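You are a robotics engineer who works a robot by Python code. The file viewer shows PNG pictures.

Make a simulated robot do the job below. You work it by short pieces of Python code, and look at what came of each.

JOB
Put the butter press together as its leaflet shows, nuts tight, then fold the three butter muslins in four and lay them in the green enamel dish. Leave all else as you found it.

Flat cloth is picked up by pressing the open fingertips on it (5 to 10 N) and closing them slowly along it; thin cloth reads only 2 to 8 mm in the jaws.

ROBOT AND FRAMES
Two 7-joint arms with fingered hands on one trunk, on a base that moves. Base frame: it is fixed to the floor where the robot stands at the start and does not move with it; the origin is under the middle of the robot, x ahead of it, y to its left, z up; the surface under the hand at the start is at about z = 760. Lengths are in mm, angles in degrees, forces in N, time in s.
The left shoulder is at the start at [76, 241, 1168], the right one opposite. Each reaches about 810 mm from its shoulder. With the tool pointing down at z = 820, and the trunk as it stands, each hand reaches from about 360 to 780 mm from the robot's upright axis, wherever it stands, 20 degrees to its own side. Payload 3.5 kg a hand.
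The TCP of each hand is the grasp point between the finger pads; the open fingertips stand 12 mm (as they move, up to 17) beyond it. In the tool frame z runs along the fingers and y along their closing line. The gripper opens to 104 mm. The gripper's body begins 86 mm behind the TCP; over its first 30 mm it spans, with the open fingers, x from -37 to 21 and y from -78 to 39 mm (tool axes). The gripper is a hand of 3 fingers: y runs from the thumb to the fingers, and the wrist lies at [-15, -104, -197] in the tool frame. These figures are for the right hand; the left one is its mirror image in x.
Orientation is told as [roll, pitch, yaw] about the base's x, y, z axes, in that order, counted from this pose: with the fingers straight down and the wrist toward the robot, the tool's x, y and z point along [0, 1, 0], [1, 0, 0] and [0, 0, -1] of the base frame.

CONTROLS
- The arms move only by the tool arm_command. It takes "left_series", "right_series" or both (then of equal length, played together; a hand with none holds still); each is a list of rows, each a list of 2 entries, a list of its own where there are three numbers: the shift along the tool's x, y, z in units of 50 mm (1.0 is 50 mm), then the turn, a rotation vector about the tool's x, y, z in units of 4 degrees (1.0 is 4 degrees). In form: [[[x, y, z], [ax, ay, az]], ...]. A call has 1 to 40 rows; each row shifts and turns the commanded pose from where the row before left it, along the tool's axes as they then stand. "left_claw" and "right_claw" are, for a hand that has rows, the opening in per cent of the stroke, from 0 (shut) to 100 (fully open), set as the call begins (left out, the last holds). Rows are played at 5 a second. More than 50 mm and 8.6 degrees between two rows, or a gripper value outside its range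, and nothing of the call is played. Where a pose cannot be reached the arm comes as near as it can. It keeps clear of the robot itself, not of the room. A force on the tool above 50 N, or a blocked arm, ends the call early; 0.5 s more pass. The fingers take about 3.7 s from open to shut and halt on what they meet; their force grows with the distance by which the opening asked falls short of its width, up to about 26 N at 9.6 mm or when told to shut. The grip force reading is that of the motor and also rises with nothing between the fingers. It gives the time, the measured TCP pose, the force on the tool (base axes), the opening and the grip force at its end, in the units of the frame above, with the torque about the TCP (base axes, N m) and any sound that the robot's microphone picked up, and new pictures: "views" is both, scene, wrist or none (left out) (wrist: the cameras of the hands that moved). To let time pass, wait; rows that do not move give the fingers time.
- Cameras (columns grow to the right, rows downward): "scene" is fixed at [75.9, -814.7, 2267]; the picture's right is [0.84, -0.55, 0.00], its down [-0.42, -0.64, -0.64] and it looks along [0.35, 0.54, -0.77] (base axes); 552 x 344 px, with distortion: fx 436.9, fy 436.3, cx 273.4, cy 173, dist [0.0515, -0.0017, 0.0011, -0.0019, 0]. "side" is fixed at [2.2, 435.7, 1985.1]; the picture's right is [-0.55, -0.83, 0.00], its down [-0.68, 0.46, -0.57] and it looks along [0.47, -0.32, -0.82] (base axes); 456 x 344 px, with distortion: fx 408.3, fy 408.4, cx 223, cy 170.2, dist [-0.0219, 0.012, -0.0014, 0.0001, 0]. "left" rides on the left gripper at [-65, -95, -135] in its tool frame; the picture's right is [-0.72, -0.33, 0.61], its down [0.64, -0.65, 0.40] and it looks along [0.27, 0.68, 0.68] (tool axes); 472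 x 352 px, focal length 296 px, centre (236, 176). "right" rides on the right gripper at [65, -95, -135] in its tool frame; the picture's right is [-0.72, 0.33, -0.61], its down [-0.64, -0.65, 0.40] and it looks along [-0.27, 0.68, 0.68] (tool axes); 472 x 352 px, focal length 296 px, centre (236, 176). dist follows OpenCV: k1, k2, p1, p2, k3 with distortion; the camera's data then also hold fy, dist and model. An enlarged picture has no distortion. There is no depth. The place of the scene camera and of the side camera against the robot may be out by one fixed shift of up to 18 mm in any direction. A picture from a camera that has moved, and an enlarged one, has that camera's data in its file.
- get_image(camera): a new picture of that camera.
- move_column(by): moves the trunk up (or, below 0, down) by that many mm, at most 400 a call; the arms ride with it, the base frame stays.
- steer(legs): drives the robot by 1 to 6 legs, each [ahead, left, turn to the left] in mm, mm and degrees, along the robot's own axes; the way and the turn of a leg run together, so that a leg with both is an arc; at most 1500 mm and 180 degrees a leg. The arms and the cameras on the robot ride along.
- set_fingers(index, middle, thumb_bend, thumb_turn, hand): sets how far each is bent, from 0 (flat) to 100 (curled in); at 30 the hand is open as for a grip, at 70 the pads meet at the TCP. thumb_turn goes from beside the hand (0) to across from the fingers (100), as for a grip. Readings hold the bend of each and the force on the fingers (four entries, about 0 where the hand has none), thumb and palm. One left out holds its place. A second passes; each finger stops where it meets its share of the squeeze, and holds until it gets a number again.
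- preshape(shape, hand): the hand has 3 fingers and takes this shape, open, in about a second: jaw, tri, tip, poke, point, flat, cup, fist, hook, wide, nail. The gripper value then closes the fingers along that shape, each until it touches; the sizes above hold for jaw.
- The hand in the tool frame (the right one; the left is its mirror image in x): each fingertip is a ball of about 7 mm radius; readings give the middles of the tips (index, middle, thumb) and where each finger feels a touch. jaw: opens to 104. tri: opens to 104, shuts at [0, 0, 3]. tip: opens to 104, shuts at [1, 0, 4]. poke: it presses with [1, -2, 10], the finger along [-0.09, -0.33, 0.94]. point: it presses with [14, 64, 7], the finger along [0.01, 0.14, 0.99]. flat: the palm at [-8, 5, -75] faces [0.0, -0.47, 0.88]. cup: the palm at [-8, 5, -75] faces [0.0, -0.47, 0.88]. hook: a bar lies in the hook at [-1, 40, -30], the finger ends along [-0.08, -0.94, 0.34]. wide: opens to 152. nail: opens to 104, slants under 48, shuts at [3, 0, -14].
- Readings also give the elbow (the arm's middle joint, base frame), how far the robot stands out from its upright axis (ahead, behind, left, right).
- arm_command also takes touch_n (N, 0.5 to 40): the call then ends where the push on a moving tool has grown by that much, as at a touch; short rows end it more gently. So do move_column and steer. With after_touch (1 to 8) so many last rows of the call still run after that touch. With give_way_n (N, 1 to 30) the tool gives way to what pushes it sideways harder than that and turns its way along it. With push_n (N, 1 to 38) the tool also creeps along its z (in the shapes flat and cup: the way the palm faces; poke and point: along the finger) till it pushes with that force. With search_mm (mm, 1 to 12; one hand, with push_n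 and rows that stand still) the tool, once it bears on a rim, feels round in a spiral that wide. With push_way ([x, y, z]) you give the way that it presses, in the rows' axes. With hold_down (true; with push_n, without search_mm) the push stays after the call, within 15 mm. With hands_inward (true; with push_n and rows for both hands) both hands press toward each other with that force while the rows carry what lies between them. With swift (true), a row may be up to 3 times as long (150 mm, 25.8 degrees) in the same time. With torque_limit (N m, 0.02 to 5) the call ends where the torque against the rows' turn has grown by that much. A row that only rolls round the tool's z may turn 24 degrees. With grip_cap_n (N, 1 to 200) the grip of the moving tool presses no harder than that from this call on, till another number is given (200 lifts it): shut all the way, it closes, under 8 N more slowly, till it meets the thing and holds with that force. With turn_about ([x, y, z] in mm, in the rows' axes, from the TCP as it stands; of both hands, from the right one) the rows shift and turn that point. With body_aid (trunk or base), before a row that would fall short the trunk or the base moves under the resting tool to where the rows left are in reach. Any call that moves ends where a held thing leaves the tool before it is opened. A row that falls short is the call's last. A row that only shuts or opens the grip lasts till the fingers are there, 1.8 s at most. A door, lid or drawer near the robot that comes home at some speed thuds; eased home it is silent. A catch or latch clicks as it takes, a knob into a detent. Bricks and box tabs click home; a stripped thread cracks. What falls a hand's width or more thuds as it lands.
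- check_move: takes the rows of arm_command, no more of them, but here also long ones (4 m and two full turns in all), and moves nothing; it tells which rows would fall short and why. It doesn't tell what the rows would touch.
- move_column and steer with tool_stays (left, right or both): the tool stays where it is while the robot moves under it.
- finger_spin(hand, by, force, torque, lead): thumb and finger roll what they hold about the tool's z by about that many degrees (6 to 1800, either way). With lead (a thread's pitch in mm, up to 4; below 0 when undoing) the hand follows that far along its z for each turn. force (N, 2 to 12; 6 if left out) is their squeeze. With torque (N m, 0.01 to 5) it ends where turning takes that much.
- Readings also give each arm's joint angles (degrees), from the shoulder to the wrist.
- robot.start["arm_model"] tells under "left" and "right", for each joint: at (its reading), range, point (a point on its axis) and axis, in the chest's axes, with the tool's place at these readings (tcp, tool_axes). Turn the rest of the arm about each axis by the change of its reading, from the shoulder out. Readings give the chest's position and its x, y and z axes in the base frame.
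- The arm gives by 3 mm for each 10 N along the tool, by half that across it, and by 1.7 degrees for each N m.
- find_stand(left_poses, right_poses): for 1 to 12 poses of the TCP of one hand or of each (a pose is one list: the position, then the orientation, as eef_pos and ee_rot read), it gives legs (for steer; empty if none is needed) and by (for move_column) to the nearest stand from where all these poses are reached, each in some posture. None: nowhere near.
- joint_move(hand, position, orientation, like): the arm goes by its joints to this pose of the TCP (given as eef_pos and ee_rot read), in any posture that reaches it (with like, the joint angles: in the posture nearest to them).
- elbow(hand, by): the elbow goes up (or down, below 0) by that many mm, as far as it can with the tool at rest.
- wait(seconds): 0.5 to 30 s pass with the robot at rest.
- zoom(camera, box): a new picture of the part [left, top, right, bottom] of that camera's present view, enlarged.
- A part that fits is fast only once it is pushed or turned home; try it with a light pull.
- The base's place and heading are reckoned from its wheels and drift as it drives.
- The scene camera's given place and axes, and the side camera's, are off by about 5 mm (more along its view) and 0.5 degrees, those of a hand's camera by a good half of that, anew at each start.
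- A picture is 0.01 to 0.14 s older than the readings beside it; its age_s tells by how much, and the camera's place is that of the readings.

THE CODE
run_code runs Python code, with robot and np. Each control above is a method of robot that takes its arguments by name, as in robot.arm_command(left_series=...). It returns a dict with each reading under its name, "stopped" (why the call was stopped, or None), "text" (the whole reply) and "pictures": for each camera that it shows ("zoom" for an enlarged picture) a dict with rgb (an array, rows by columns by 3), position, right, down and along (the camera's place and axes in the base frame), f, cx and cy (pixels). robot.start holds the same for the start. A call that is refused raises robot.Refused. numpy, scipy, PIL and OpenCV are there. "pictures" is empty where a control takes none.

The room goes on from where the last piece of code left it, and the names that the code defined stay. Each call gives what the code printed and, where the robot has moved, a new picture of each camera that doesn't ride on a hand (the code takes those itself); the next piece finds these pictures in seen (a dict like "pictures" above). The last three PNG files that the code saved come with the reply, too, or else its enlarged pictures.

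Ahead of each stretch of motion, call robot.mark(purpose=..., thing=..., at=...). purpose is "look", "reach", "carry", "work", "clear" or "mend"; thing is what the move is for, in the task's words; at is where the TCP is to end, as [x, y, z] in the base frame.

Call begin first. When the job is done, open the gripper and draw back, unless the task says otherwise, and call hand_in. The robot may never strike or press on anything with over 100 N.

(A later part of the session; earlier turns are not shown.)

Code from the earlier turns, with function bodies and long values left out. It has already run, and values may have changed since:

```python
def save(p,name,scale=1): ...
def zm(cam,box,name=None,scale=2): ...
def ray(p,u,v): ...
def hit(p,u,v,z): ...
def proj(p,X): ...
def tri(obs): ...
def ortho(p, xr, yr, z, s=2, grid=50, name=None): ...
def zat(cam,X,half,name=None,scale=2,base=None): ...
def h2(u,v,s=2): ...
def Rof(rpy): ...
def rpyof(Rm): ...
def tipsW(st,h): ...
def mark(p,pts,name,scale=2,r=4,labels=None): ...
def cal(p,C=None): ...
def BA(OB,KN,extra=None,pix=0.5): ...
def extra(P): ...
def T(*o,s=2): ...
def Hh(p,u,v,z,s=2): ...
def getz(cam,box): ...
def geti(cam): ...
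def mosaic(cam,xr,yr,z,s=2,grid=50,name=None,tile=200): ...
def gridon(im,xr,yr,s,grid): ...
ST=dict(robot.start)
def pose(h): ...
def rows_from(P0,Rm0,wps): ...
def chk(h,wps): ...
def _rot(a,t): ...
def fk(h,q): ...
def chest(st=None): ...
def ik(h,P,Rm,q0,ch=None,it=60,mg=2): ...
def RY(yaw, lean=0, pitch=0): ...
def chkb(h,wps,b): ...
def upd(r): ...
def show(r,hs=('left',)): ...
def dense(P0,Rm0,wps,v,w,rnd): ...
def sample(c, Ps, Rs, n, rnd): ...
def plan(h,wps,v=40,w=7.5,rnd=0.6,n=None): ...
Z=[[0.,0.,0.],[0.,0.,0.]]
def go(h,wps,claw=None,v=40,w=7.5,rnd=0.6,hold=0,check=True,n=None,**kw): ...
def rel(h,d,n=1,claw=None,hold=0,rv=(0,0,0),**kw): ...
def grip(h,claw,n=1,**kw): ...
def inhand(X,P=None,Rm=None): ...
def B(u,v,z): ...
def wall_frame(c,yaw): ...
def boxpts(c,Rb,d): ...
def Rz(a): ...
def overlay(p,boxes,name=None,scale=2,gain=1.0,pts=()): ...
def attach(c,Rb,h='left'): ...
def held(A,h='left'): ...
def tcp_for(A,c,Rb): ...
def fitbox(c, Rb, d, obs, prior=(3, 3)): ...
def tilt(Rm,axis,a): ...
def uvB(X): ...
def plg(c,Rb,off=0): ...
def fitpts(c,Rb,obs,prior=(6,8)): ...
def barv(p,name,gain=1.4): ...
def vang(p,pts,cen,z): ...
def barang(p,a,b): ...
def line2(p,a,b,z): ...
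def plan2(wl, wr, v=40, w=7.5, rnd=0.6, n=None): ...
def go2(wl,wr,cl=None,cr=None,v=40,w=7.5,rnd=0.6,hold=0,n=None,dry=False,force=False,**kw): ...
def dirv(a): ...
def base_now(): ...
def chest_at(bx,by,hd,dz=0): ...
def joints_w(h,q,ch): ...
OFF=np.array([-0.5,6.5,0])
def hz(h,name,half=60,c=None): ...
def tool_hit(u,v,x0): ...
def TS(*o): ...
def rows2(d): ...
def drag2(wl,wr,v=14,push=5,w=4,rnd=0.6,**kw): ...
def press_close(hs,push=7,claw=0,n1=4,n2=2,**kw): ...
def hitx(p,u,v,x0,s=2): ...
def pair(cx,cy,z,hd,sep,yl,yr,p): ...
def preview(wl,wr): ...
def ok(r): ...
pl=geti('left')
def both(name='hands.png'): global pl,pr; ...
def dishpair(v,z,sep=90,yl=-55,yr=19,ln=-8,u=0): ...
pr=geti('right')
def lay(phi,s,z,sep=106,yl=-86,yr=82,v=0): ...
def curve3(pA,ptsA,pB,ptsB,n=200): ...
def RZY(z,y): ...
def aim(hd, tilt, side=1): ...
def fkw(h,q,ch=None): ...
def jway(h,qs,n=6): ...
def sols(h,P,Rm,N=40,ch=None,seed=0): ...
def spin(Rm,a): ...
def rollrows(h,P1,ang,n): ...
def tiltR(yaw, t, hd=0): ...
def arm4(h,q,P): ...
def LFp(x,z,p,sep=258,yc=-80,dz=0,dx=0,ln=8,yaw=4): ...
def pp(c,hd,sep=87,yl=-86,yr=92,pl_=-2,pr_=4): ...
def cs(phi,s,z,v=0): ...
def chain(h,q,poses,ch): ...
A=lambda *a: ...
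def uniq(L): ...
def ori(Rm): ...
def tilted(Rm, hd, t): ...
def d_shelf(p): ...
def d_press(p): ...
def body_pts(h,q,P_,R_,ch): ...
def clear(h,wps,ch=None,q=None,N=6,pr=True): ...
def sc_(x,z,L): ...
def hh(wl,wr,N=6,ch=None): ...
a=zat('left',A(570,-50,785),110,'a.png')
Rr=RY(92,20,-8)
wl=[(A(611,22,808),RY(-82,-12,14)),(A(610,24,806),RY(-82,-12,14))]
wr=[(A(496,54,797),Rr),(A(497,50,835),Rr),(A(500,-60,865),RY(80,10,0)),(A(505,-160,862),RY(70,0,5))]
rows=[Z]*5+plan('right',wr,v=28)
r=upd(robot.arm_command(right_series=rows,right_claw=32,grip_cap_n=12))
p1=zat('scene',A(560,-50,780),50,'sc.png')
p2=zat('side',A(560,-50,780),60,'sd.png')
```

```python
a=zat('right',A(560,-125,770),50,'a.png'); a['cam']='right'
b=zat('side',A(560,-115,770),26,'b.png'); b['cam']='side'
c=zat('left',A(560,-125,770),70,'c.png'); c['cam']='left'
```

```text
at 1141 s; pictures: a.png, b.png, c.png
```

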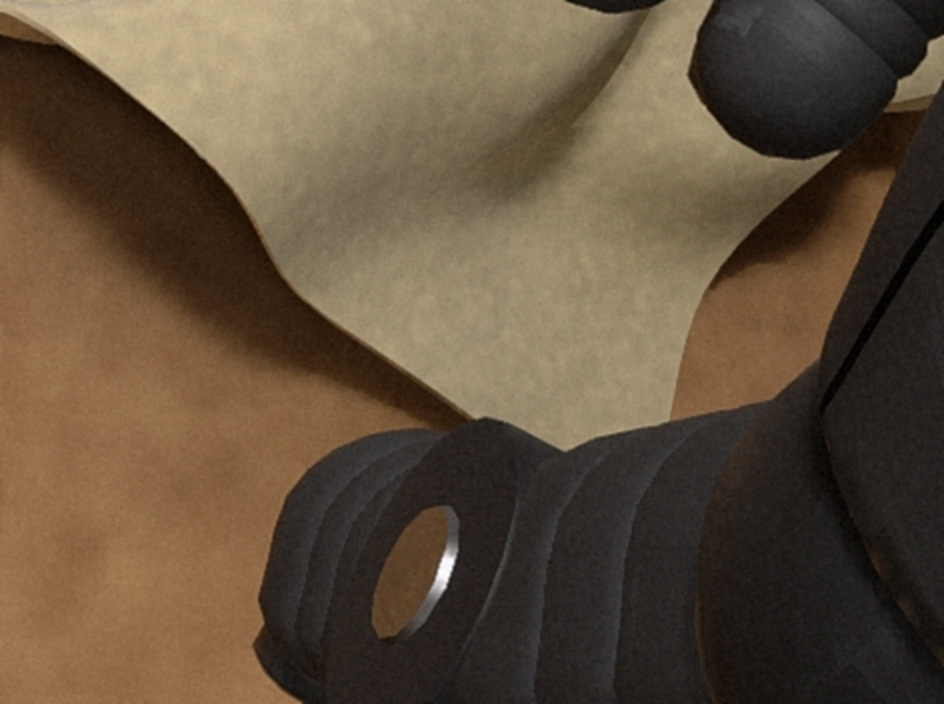

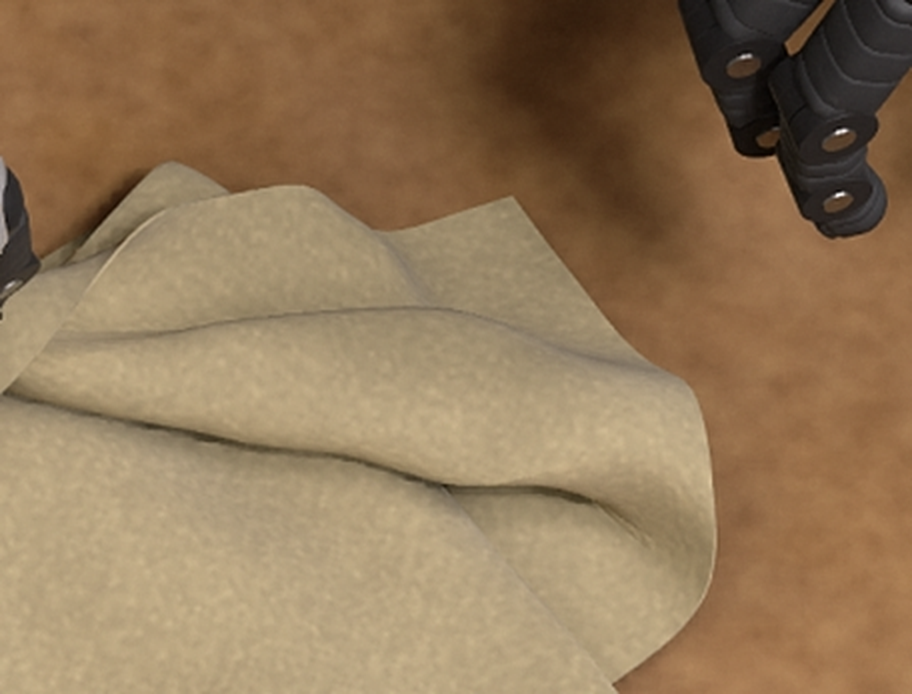

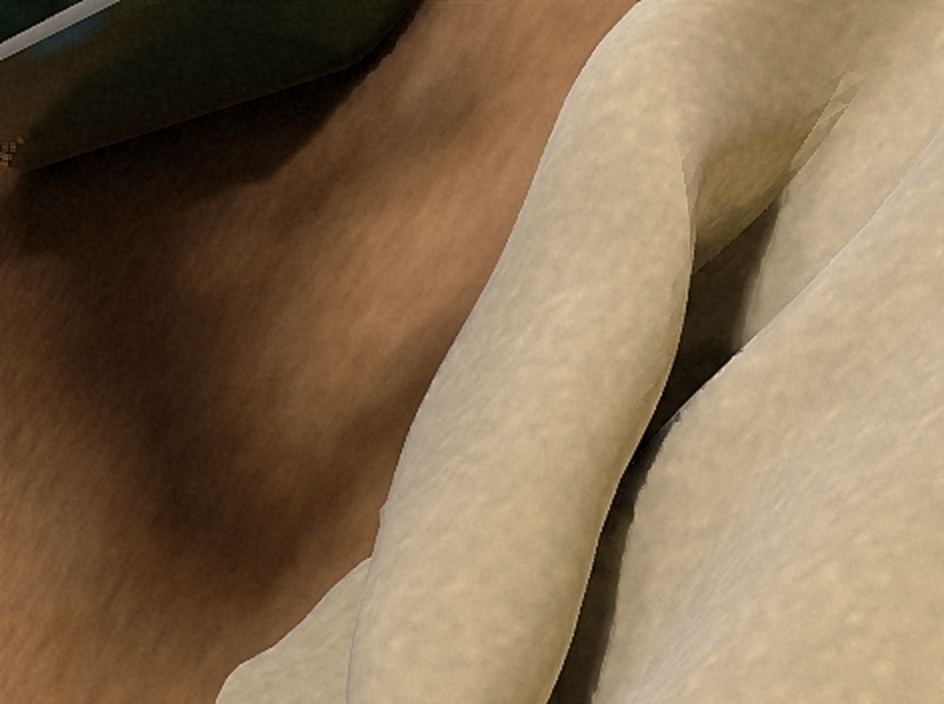

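```python
print('corner',(Hh(b,512,197,763)+OFF).round(1))
print('hem'); curve3(a,[(470,415),(385,357),(295,290),(240,195),(180,135),(60,42)],b,[(512,197),(570,272),(615,330),(650,362),(690,388),(708,440),(716,540),(700,610),(615,682)])
print('side'); curve3(a,[(672,410),(690,320),(720,265),(780,200),(835,160)],b,[(512,197),(450,215),(390,232),(365,222),(310,186),(240,192),(160,212)])
```

```text
corner [ 590.6 -132.   763. ]
hem
(470, 415) -> [580. 286.] [ 563.9 -128.4  767.5] 0.1
(385, 357) -> [612. 326.] [ 551.5 -126.5  770.1] 0.1
(295, 290) -> [652. 363.] [ 537.7 -125.3  775.1] 0.1
(240, 195) -> [690. 388.] [ 524.7 -123.2  785.2] 0.0
(180, 135) -> [701. 419.] [ 517.4 -120.   786.2] 0.0
(60, 42) -> [712. 484.] [ 505.5 -113.7  783.7] 0.0
side
(672, 410) -> [442. 217.] [ 595.3 -117.8  761.5] 0.0
(690, 320) -> [392. 232.] [ 597.7 -106.8  762. ] 0.3
(720, 265) -> [462. 212.] [ 583.6 -111.7  783.5] 0.0
(780, 200) -> [353. 214.] [598.9 -96.6 775.9] 0.1
(835, 160) -> [326. 197.] [602.8 -92.4 781. ] 0.1
at 1141 s; pictures: none, as the robot has not moved
```

```python
Rl=RY(-82,-12,14); Rr=RY(118,0,0)
wl=[(A(610,28,803),Rl),(A(610,55,803),Rl),(A(607,75,830),Rl),(A(600,85,880),RY(-80,-12,8))]
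wr=[(A(512,-157,862),RY(74,0,5)),(A(545,-138,850),RY(95,0,2)),(A(572,-118,825),RY(114,0,0)),(A(578,-113,803),Rr)]
clear('left',wl); clear('right',wr+[(A(578,-112,772),Rr)]); hh(wl,wr)
a_,S=plan2(wl,wr,v=16)
a_['left_series']=[Z]*2+a_['left_series']; a_['right_series']=a_['right_series']+[Z]*2
print(robot.check_move(**a_)['text'].split('\n')[0], len(a_['left_series']))
```

```text
left {'err': (0.2, [601.0, 83.0, 872.0]), 'shelf': (86, 'wrist', [600.0, 85.0, 880.0]), 'press': (56, 'forearm', [610.0, 25.0, 805.0]), 'low': (91, 'knuckle', [610.0, 55.0, 803.0])} [ 81.  37. -73.  58. 118. -67. -89.]
right {'err': (0.2, [576.0, -115.0, 810.0]), 'shelf': (102, 'wrist', [540.0, -141.0, 852.0]), 'press': (159, 'finger', [578.0, -112.0, 772.0]), 'low': (56, 'knuckle', [578.0, -112.0, 772.0])} [ 75.   1. -77.  37. 103. -68. -82.]
hand-hand (99, 'finger', 'knuckle', 3, np.float64(0.5))
every row is in reach 14
at 1141 s; pictures: scene, side
```

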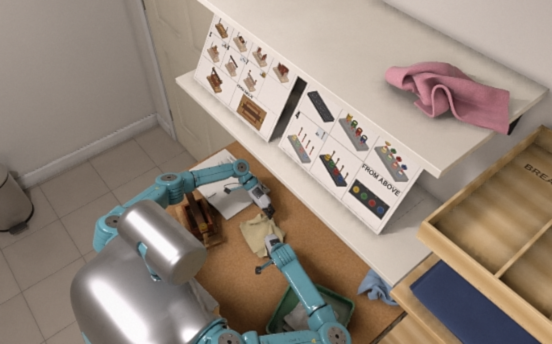

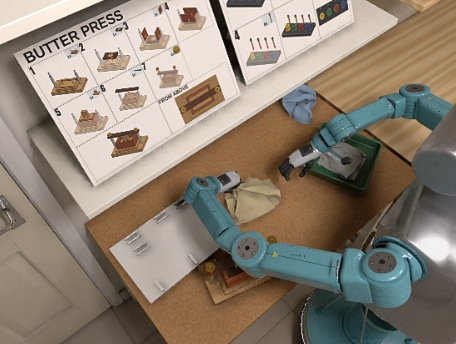

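```python
wr[-1]=(A(578,-113,812),Rr); wr[-2]=(A(572,-118,830),RY(114,0,0))
a_,S=plan2(wl,wr,v=16)
a_['left_series']=[Z]*3+a_['left_series']; a_['right_series']=a_['right_series']+[Z]*3
robot.mark(purpose='reach',thing='olive butter muslin',at=[578,-112,772])
r=upd(robot.arm_command(**a_,left_claw=22,right_claw=22)); show(r,('left','right'))
both('hands.png')
p1=zat('scene',A(560,-30,780),50,'sc.png'); p1['cam']='scene'
p2=zat('side',A(560,-50,780),60,'sd.png'); p2['cam']='side'
```

```text
t 1144.3 stopped: None
left pos [600.3, 84.3, 879.9] rot [11.9, -8.1, -81.7] F [-1.8, 0.2, -1.2] T [-0.07, -0.28, 0.14] gap 22.9 gf 0.0 tips [[-6.2, 19.1, 4.6], [11.4, 18.5, 4.4], [0.1, -20.5, 2.9]] ff [0.0, 0.1, 0.1, 0.1, 0.0, 0.0] q [80.8, 36.6, -73.8, 57.4, 118.8, -67.2, -89.1]
right pos [578.8, -114.2, 812.1] rot [0.1, 0.0, 117.8] F [0.1, -0.2, 0.8] T [0.01, -0.03, 0.0] gap 23.9 gf 0.0 tips [[6.1, 18.1, 4.2], [-11.1, 18.5, 5.0], [1.1, -19.2, 2.5]] ff [0.0, 0.0, 0.0, 0.1, 0.1, 0.0] q [77.3, 5.1, -75.6, 45.8, 101.5, -70.2, -74.3]
left joints allow a turn about the tool's z of: [30.0, -40.0] | right joints allow a turn about the tool's z of: [180.0, -10.0]
at 1144 s; pictures: scene, side, hands.png, sc.png, sd.png
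```

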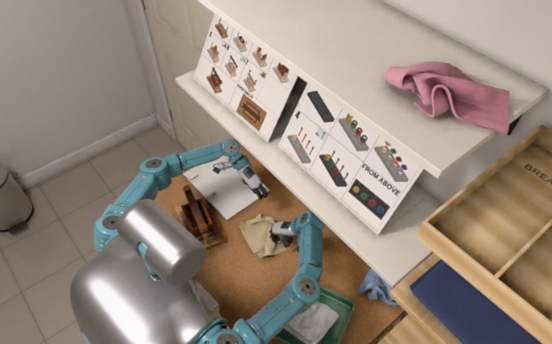

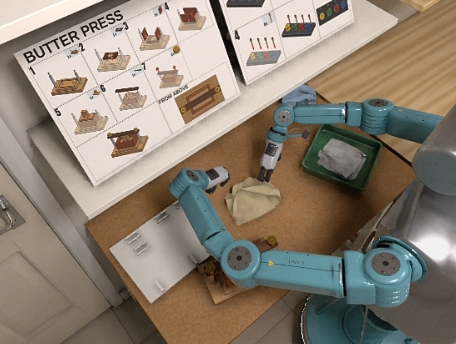

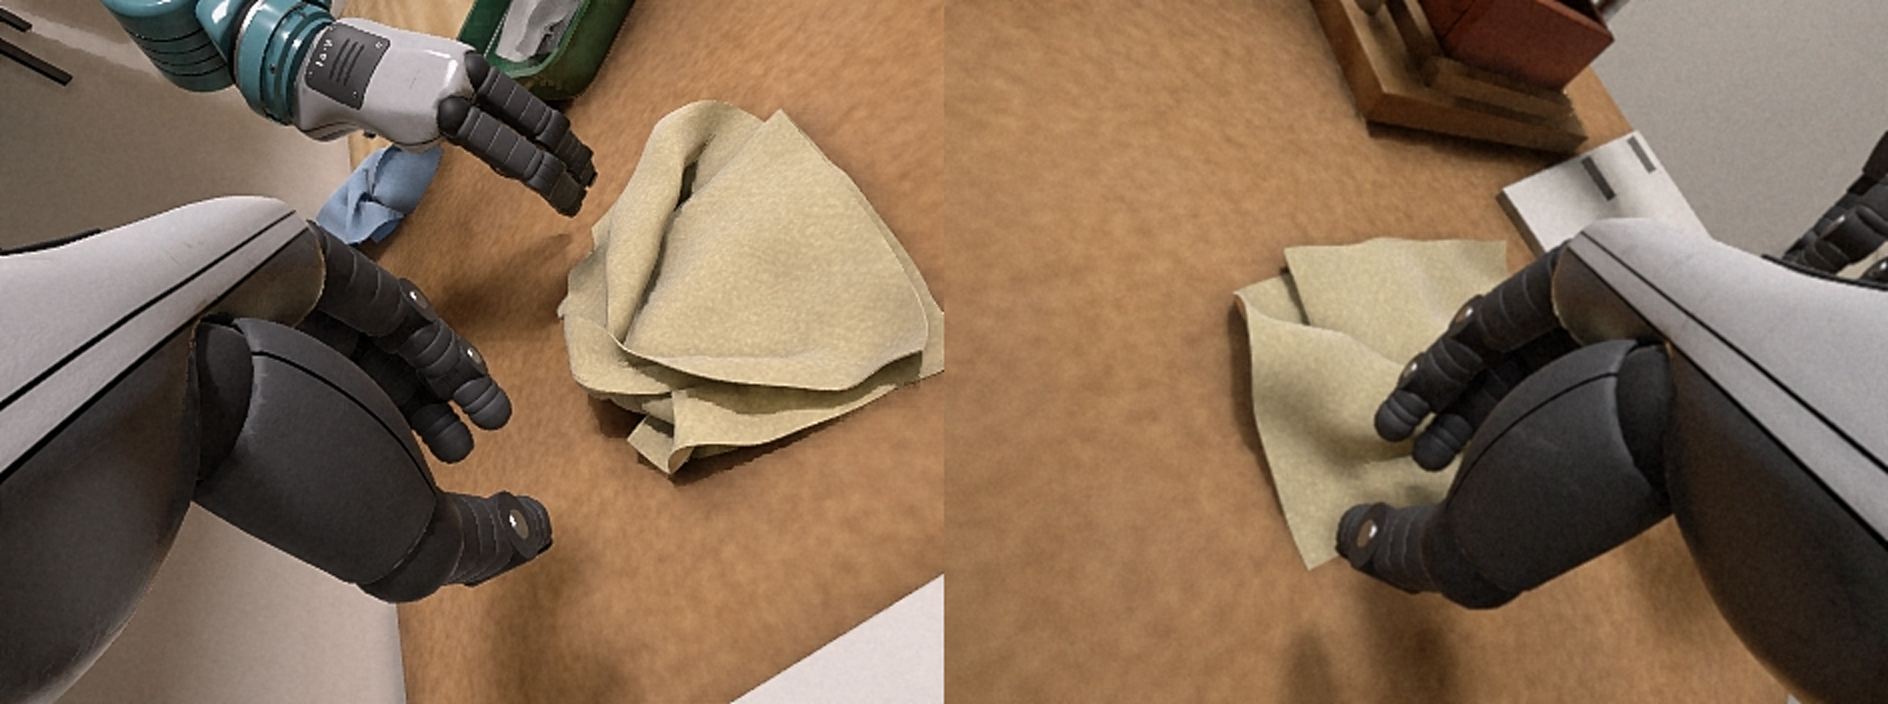

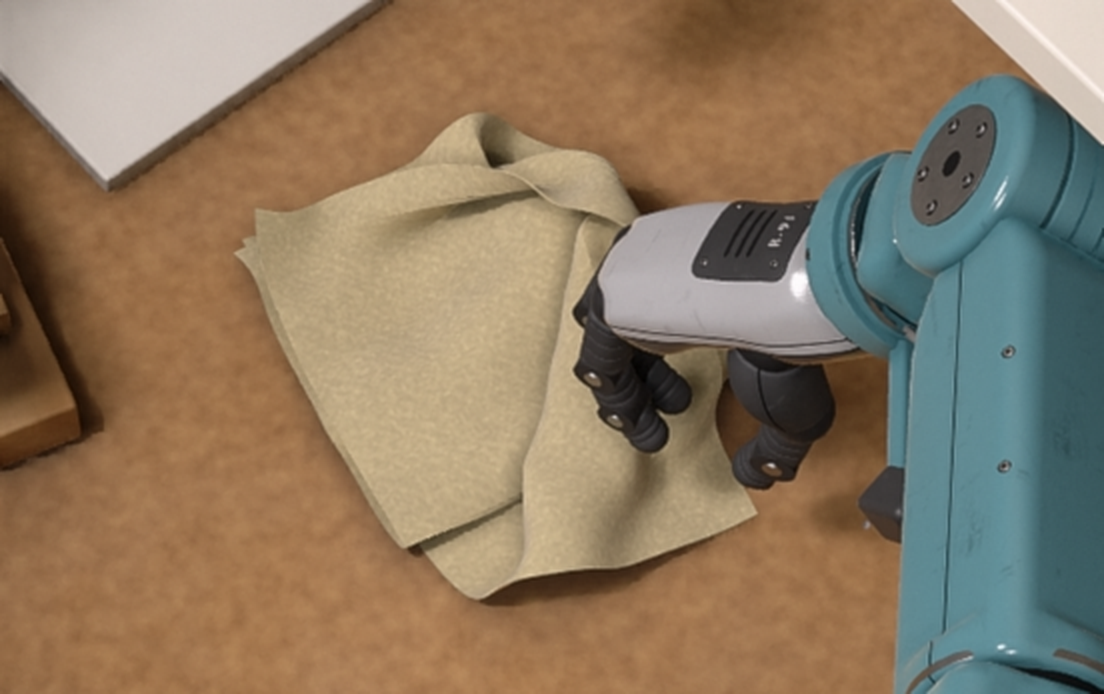

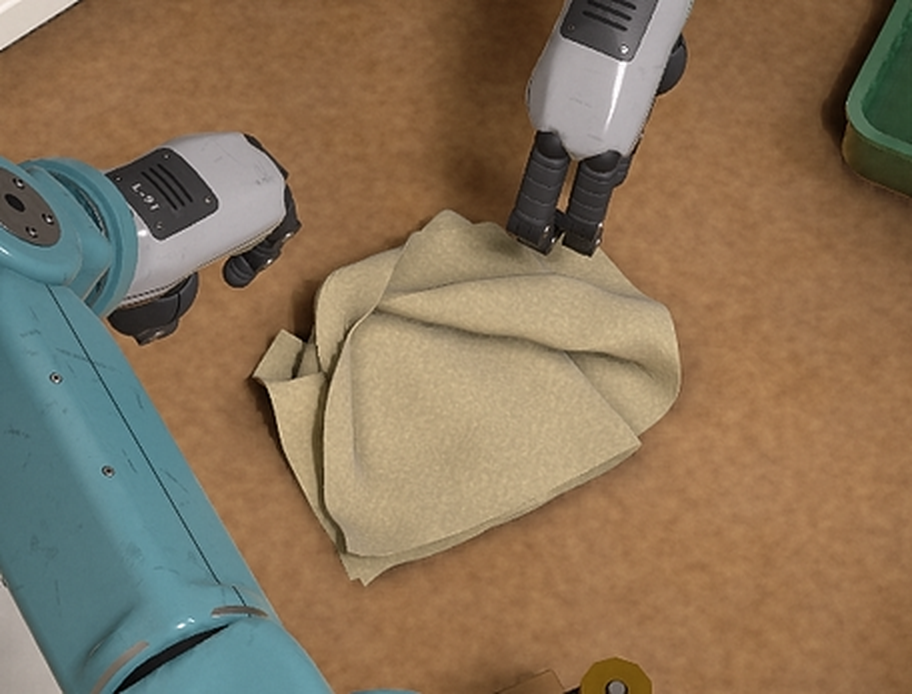

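```python
print(TS((pr,367,570),(p1,757,514)), Hh(pr,367,570,763).round(1))
P,Rm=pose('right')
for t in ST['right_fingertips']: print((P+Rm@np.array(t)).round(1))
```

```text
(array([ 595.8, -125.5,  760.3]), array([1.8, 1.8])) [ 596.3 -125.1  763. ]
[ 565.  -101.   807.9]
[580.  -92.7 807.1]
[ 586.8 -131.7  809.6]
at 1144 s; pictures: none, as the robot has not moved
```

```python
Rr=RY(121,0,2)
r=go('right',[(A(579.5,-106.5,795),Rr),(A(579.5,-106,773),Rr)],v=14)
if r:
    r=press_close(('right',),push=5,n1=5,n2=7)
    a=hz('right','r1.png',70)
    b=zat('scene',A(580,-106,775),20,'b.png'); b['cam']='scene'
```

```text
t 1145.9 stopped: None
right pos [579.4, -105.2, 773.1] rot [0.0, -2.0, 121.1] F [-0.4, 0.8, 2.4] T [-0.07, -0.1, 0.01] gap 23.8 gf 0.2 tips [[6.1, 18.1, 4.2], [-11.1, 18.5, 5.0], [1.1, -19.2, 2.5]] ff [0.0, 0.0, 0.1, 0.1, 0.1, 0.1] q [75.7, -5.9, -72.6, 22.0, 103.5, -72.9, -92.3]
right joints allow a turn about the tool's z of: [40.0, 0.0]
t 1147.6 stopped: None
right pos [579.6, -104.9, 773.1] rot [0.0, -1.8, 121.1] F [0.9, 0.3, 4.9] T [-0.08, -0.04, 0.04] gap 22.5 gf 0.1 tips [[6.1, 18.1, 4.2], [-11.1, 17.9, 4.3], [1.1, -19.2, 2.5]] ff [0.0, 0.1, 0.0, 0.0, 0.0, 0.0] q [75.7, -6.0, -72.7, 22.0, 103.3, -72.8, -92.1]
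left_mean force: [-1.58, -0.02, -1.23] | right_mean force: [0.38, 0.46, 4.95] | right joints allow a turn about the tool's z of: [170.0, 0.0]
t 1150.7 stopped: None
right pos [579.9, -105.3, 771.4] rot [0.0, -1.8, 121.0] F [0.2, -1.5, 4.8] T [-0.12, -0.04, 0.02] gap 0.0 gf 11.7 tips [[6.2, -0.9, 2.8], [-10.0, -1.4, 2.1], [0.4, -9.4, 2.6]] ff [0.0, 0.0, 0.0, 0.1, 0.0, 0.0] q [75.9, -7.1, -72.3, 19.5, 103.4, -73.0, -93.5]
left_mean force: [-1.38, 0.11, -0.91] | right_mean force: [0.23, -0.96, 3.64] | right joints allow a turn about the tool's z of: [170.0, 0.0]
at 1151 s; pictures: scene, side, r1.png, b.png
```

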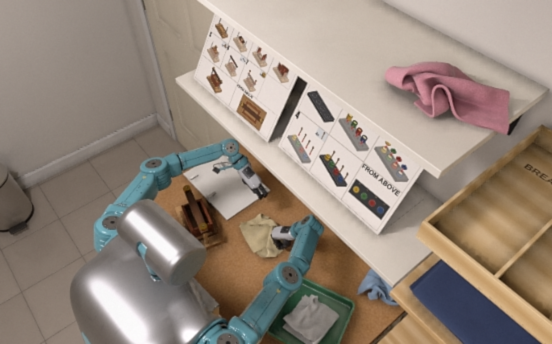

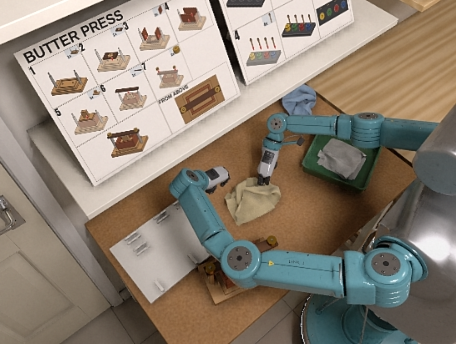

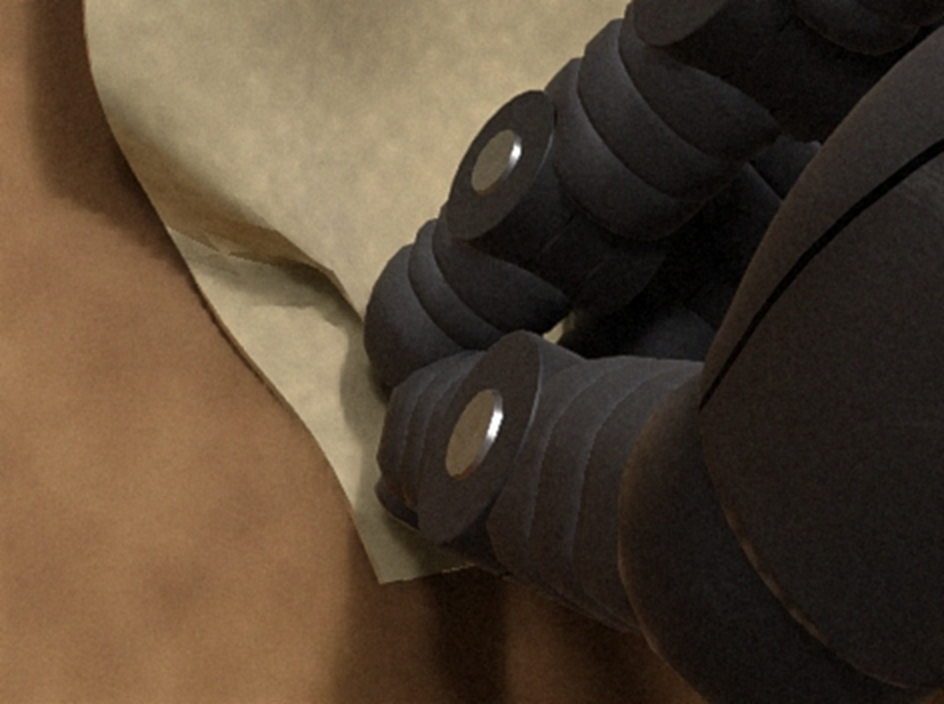

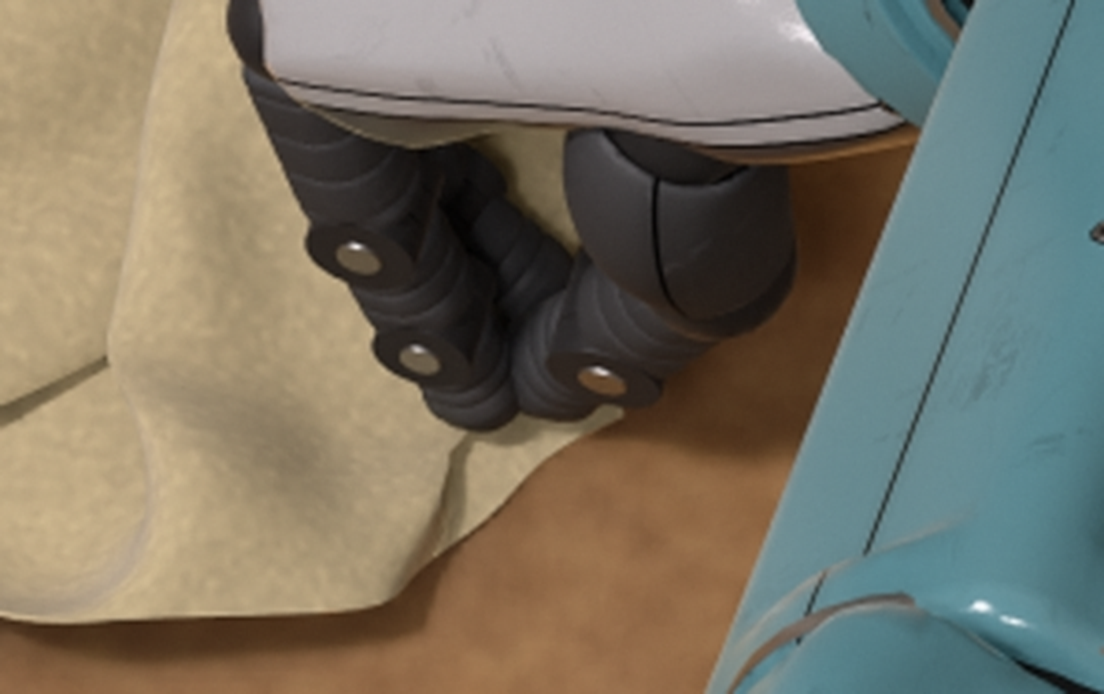

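```python
robot.mark(purpose='work',thing='olive butter muslin',at=[512,40,805])
r=go('right',[(A(578,-104,795),RY(119,0,2))],v=10,hold=1)
a=hz('right','r1.png',70)
b=zat('scene',A(580,-106,780),20,'b.png'); b['cam']='scene'
```

```text
t 1152.4 stopped: None
right pos [577.7, -104.4, 792.7] rot [-0.2, -2.0, 119.0] F [-0.6, 0.5, -0.3] T [-0.04, -0.06, 0.0] gap 2.5 gf 10.7 tips [[5.6, 2.2, 3.1], [-10.9, 2.6, 2.5], [0.0, -10.5, 2.3]] ff [0.1, 0.0, 0.1, 0.1, 0.0, 0.1] q [75.3, 0.6, -72.8, 36.8, 101.5, -70.8, -81.7]
right joints allow a turn about the tool's z of: [170.0, 0.0]
at 1152 s; pictures: scene, side, r1.png, b.png
```

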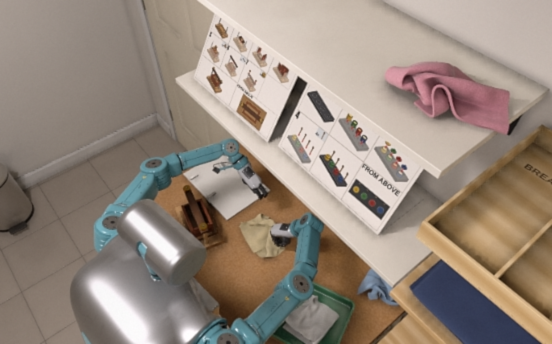

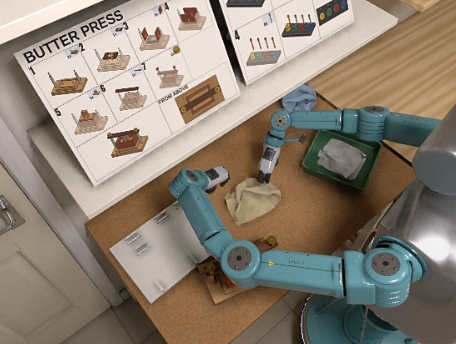

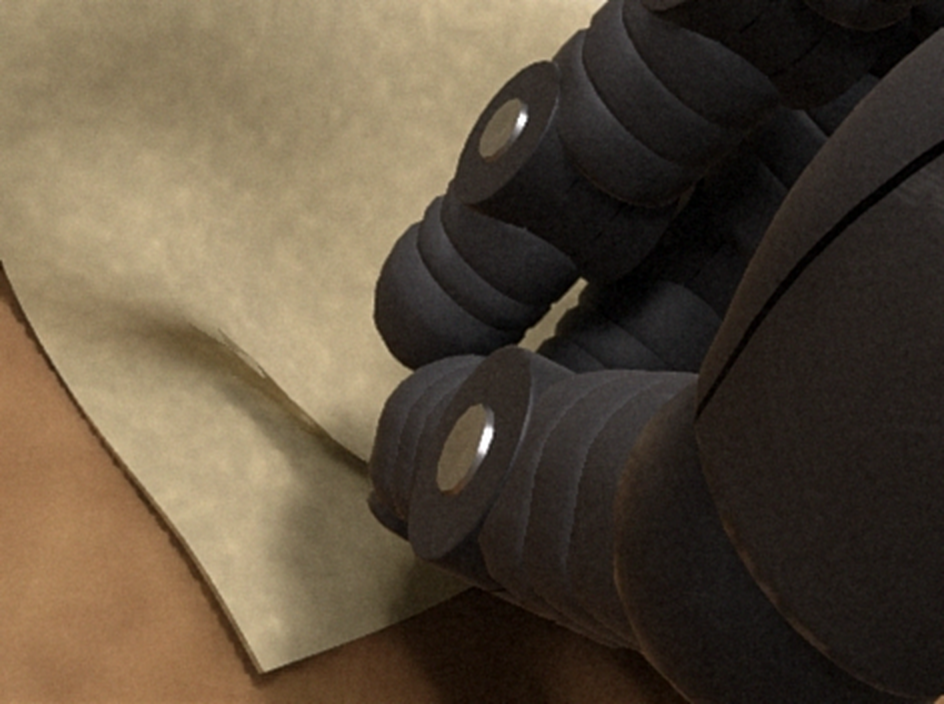

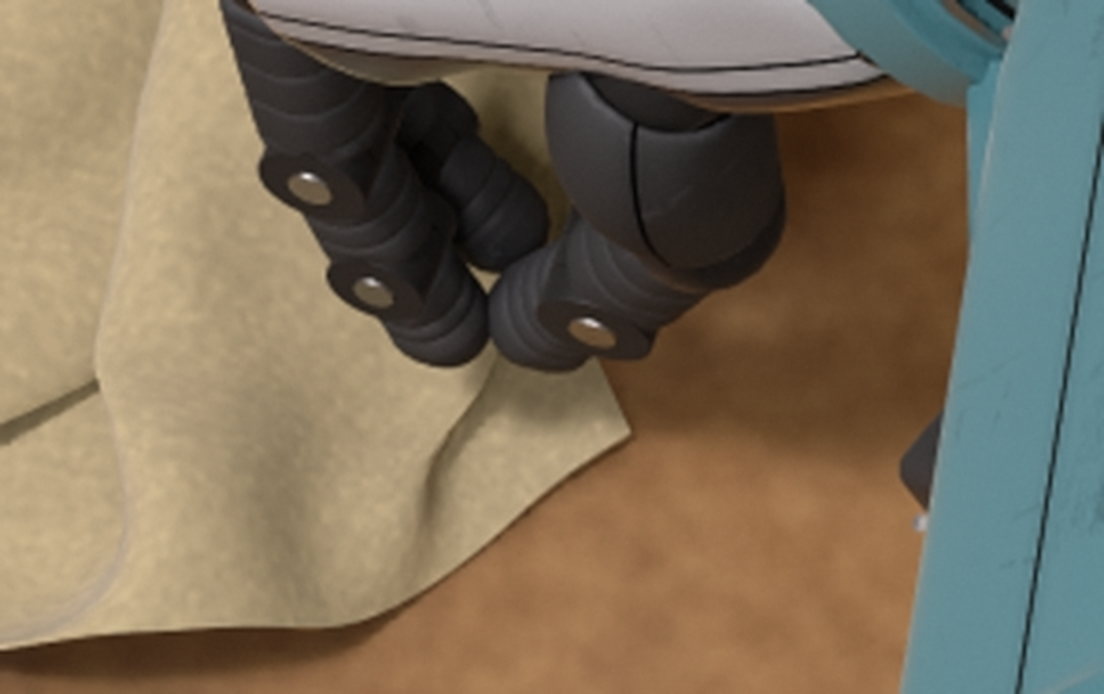

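```python
both('hands.png')
b=zat('scene',A(560,-106,775),24,'b.png'); b['cam']='scene'
c=zat('side',A(570,-106,775),26,'c.png'); c['cam']='side'
```

```text
at 1152 s; pictures: hands.png, b.png, c.png
```

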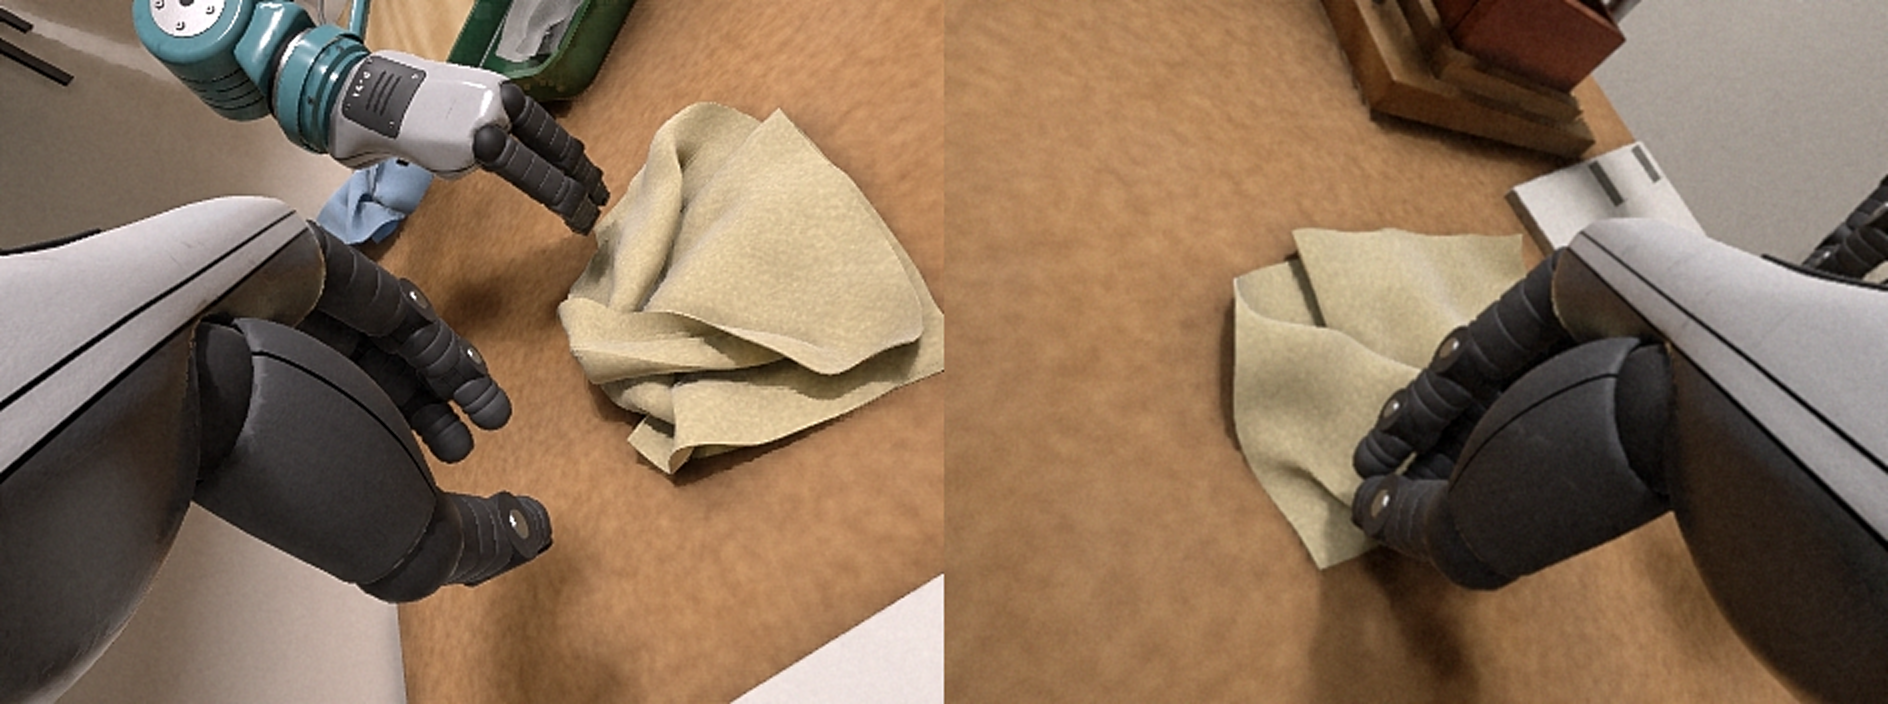

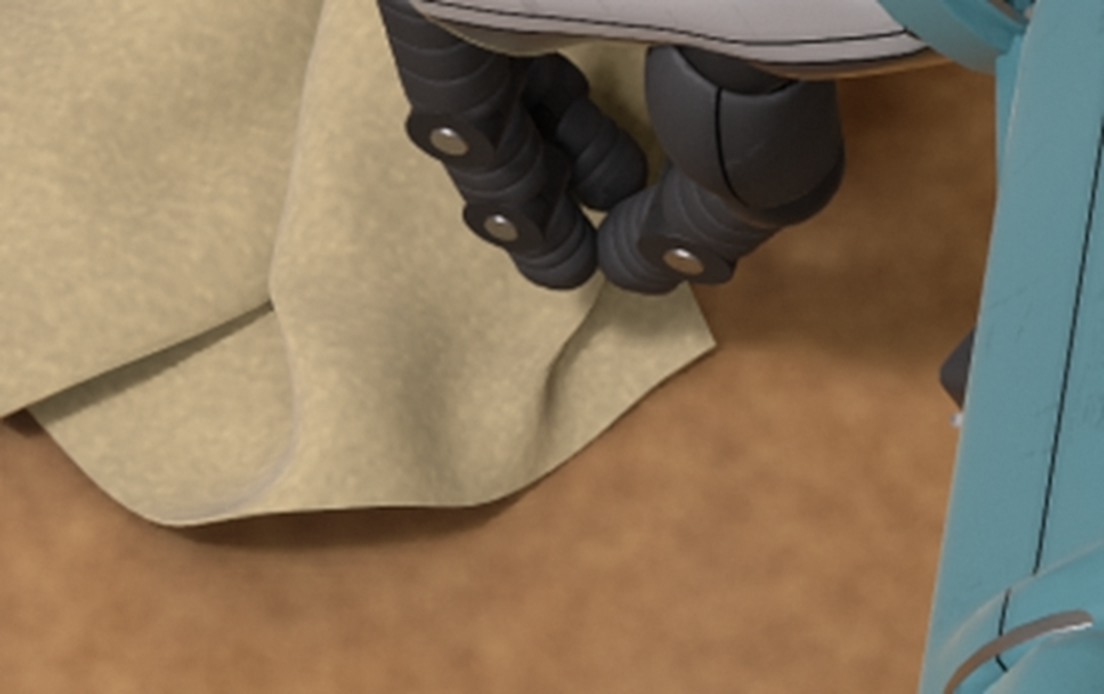

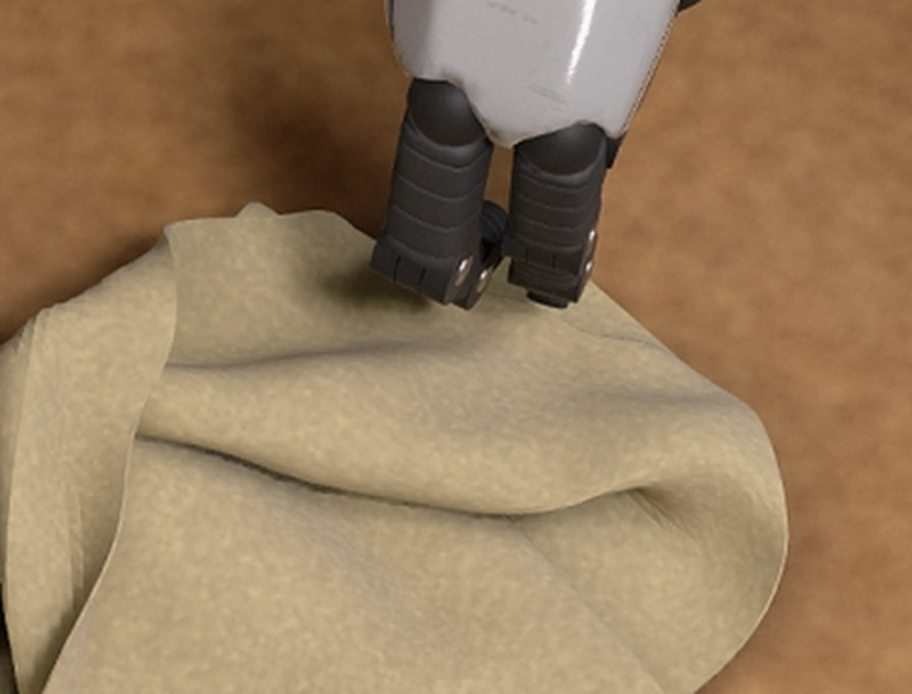

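```python
print('tip',TS((pr,1323-944,569),(b,716,345)))
curve3(b,[(650,392),(590,440),(530,482),(470,506),(380,507),(280,514),(180,525)],pr,[(379,569),(345,520),(315,480),(296,445),(290,400),(292,330),(290,280)])
for yw,ln,pt in [(135,8,0),(145,10,0),(145,6,-3),(155,10,-3),(165,12,-3)]:
    Rr=RY(yw,ln,pt); T_=A(587,-120,772)+dirv(yw)*24
    print(yw,ln,pt,T_.round()); go2(None,[(T_+[0,0,28],Rr),(T_,Rr)],v=14,dry=True)
```

```text
tip (array([ 592.2, -125.5,  766.9]), array([1.8, 1.8]))
(650, 392) -> [341. 515.] [ 573.5 -132.6  776.6] 0.0
(590, 440) -> [292. 334.] [ 540.  -163.1  839.9] 0.0
(530, 482) -> [296. 444.] [ 549.5 -132.7  771.3] 0.5
(470, 506) -> [296. 444.] [ 546.3 -119.4  747.4] 1.2
(380, 507) -> [290. 394.] [ 531.1 -115.6  754.2] 0.0
(280, 514) -> [291. 353.] [ 517.  -106.7  752.4] 0.0
(180, 525) -> [292. 323.] [503.8 -96.1 745.6] 0.0
135 8 0 [ 570. -103.  772.]
ok 7 rows
145 10 0 [ 567. -106.  772.]
ok 9 rows
145 6 -3 [ 567. -106.  772.]
ok 8 rows
155 10 -3 [ 565. -110.  772.]
ok 10 rows
165 12 -3 [ 564. -114.  772.]
CHECK: ['right hand would fall short: row 9, 11 (row 9: the arm is stretched; short by 11.0 mm and 1.0 degrees; the last pose is in reach with the trunk moved by -100.0 mm; with body_aid the robot looks for a place from which the rows are in reach)']
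at 1152 s; pictures: scene, side
```

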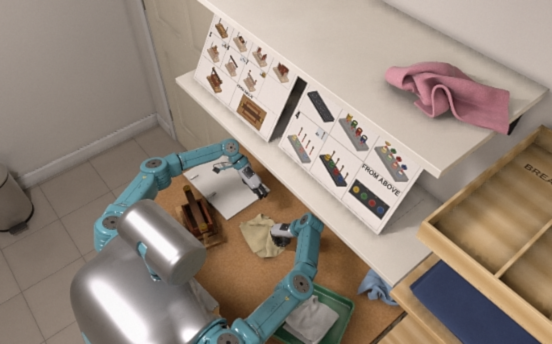

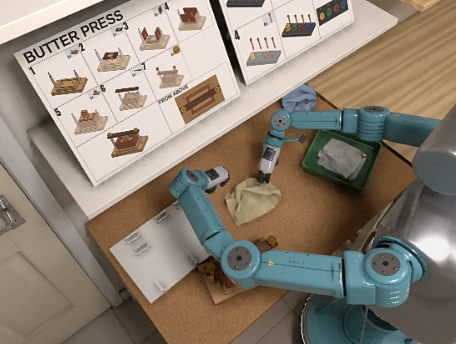

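```python
robot.mark(purpose='mend',thing='olive butter muslin',at=[570,-105,772])
Rr=RY(138,4,-1); T_=A(588,-119.5,773)+dirv(138)*22.5
r=go('right',[(T_+[0,0,30],RY(130,2,0)),(T_+[0,0,22],Rr),(T_+[0,0,3],Rr)],v=8,claw=29,hold=1)
a=hz('right','r1.png',70)
b=zat('scene',A(575,-106,775),20,'b.png'); b['cam']='scene'
P,Rm=pose('right')
for t in ST['right_fingertips']: print((P+Rm@np.array(t)).round(1))
```

```text
CHECK: right hand would fall short: row 7 (row 7: the arm is stretched; short by 6.0 mm and 0.0 degrees; the last pose is in reach with the trunk moved by -100.0 mm; with body_aid the robot looks for a place from which the rows are in reach)
[ 571.7 -105.1  789.7]
[585.9 -96.8 790.3]
[ 582.8 -113.5  790. ]
at 1152 s; pictures: scene, side, r1.png, b.png
```

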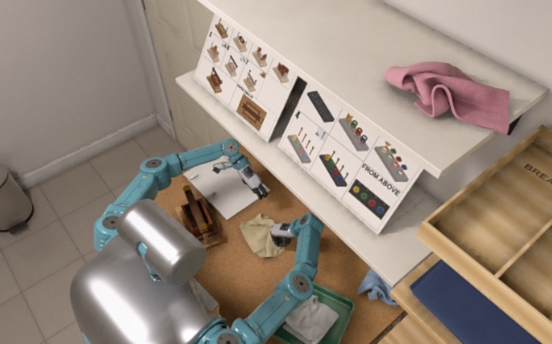

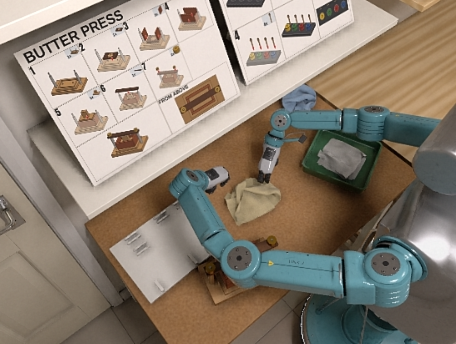

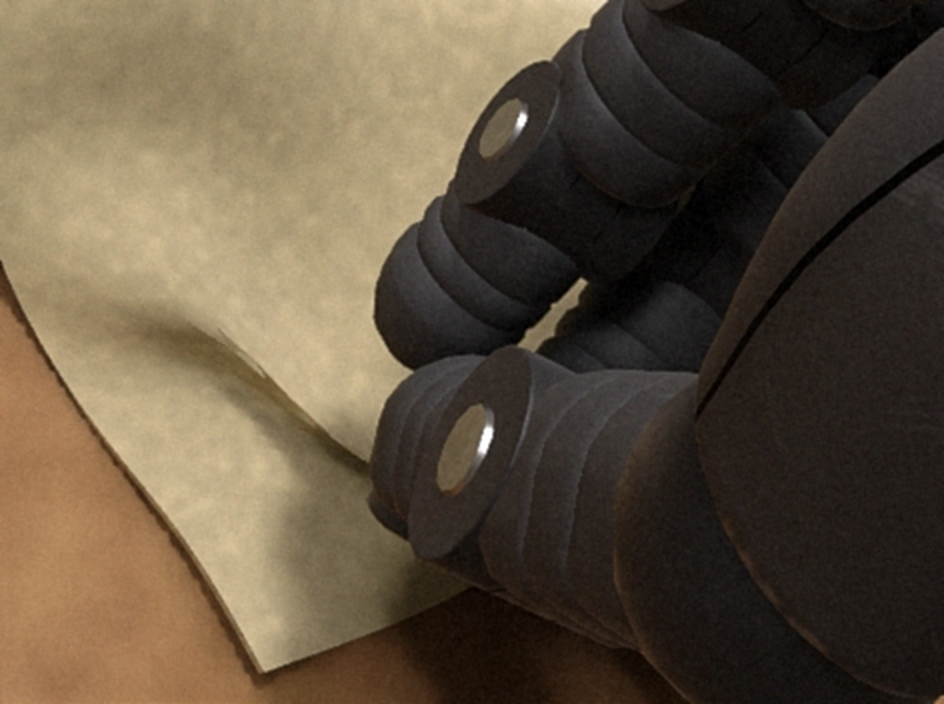

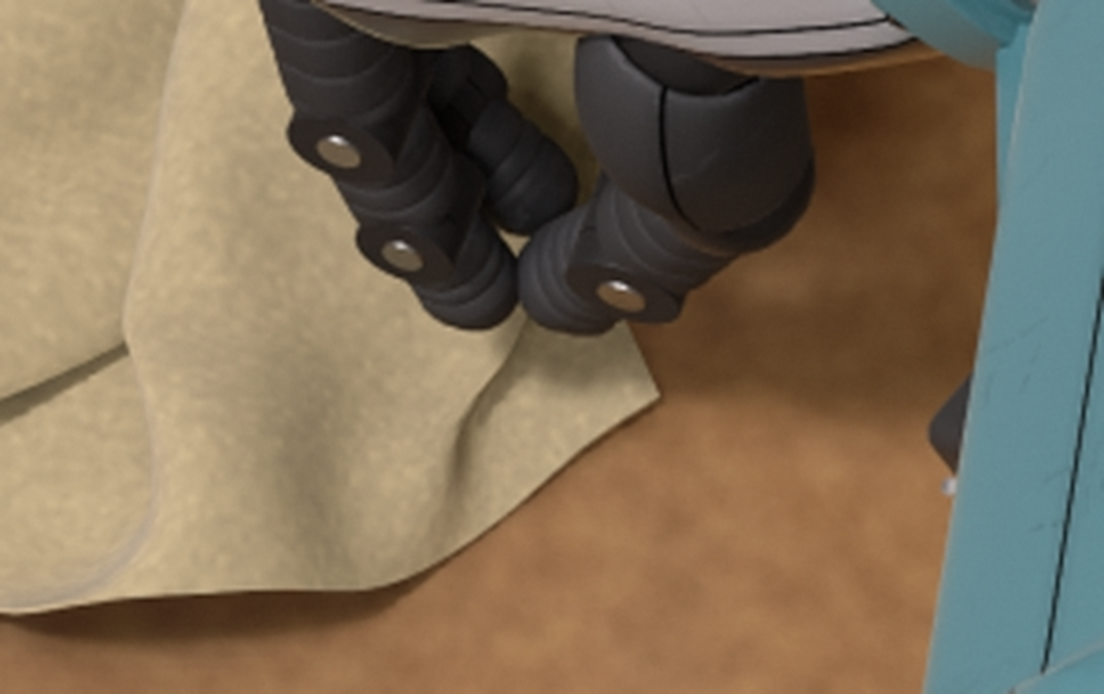

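```python
Rr=RY(138,8,-2); T_=A(588,-119.5,773)+dirv(138)*22.5
r=go('right',[(T_+[0,0,30],RY(130,5,0)),(T_+[0,0,22],Rr),(T_+[0,0,3],Rr)],v=8,claw=29,hold=1)
a=hz('right','r1.png',70)
b=zat('scene',A(575,-106,775),20,'b.png'); b['cam']='scene'
P,Rm=pose('right')
for t in ST['right_fingertips']: print((P+Rm@np.array(t)).round(1))
```

```text
t 1154.5 stopped: None
right pos [570.7, -104.1, 775.9] rot [-8.0, 1.7, 137.8] F [0.1, 0.1, 0.4] T [-0.02, 0.01, 0.01] gap 31.3 gf 0.0 tips [[5.9, 22.4, 4.7], [-10.5, 21.5, 3.9], [-0.3, -23.4, 2.5]] ff [0.1, 0.0, 0.0, 0.0, 0.0, 0.0] q [76.5, -2.0, -80.0, 33.5, 105.6, -72.5, -102.1]
right joints allow a turn about the tool's z of: [50.0, 0.0]
[550.7 -93.  769.8]
[562.2 -81.6 772.9]
[ 588.5 -119.4  774.2]
at 1155 s; pictures: scene, side, r1.png, b.png
```

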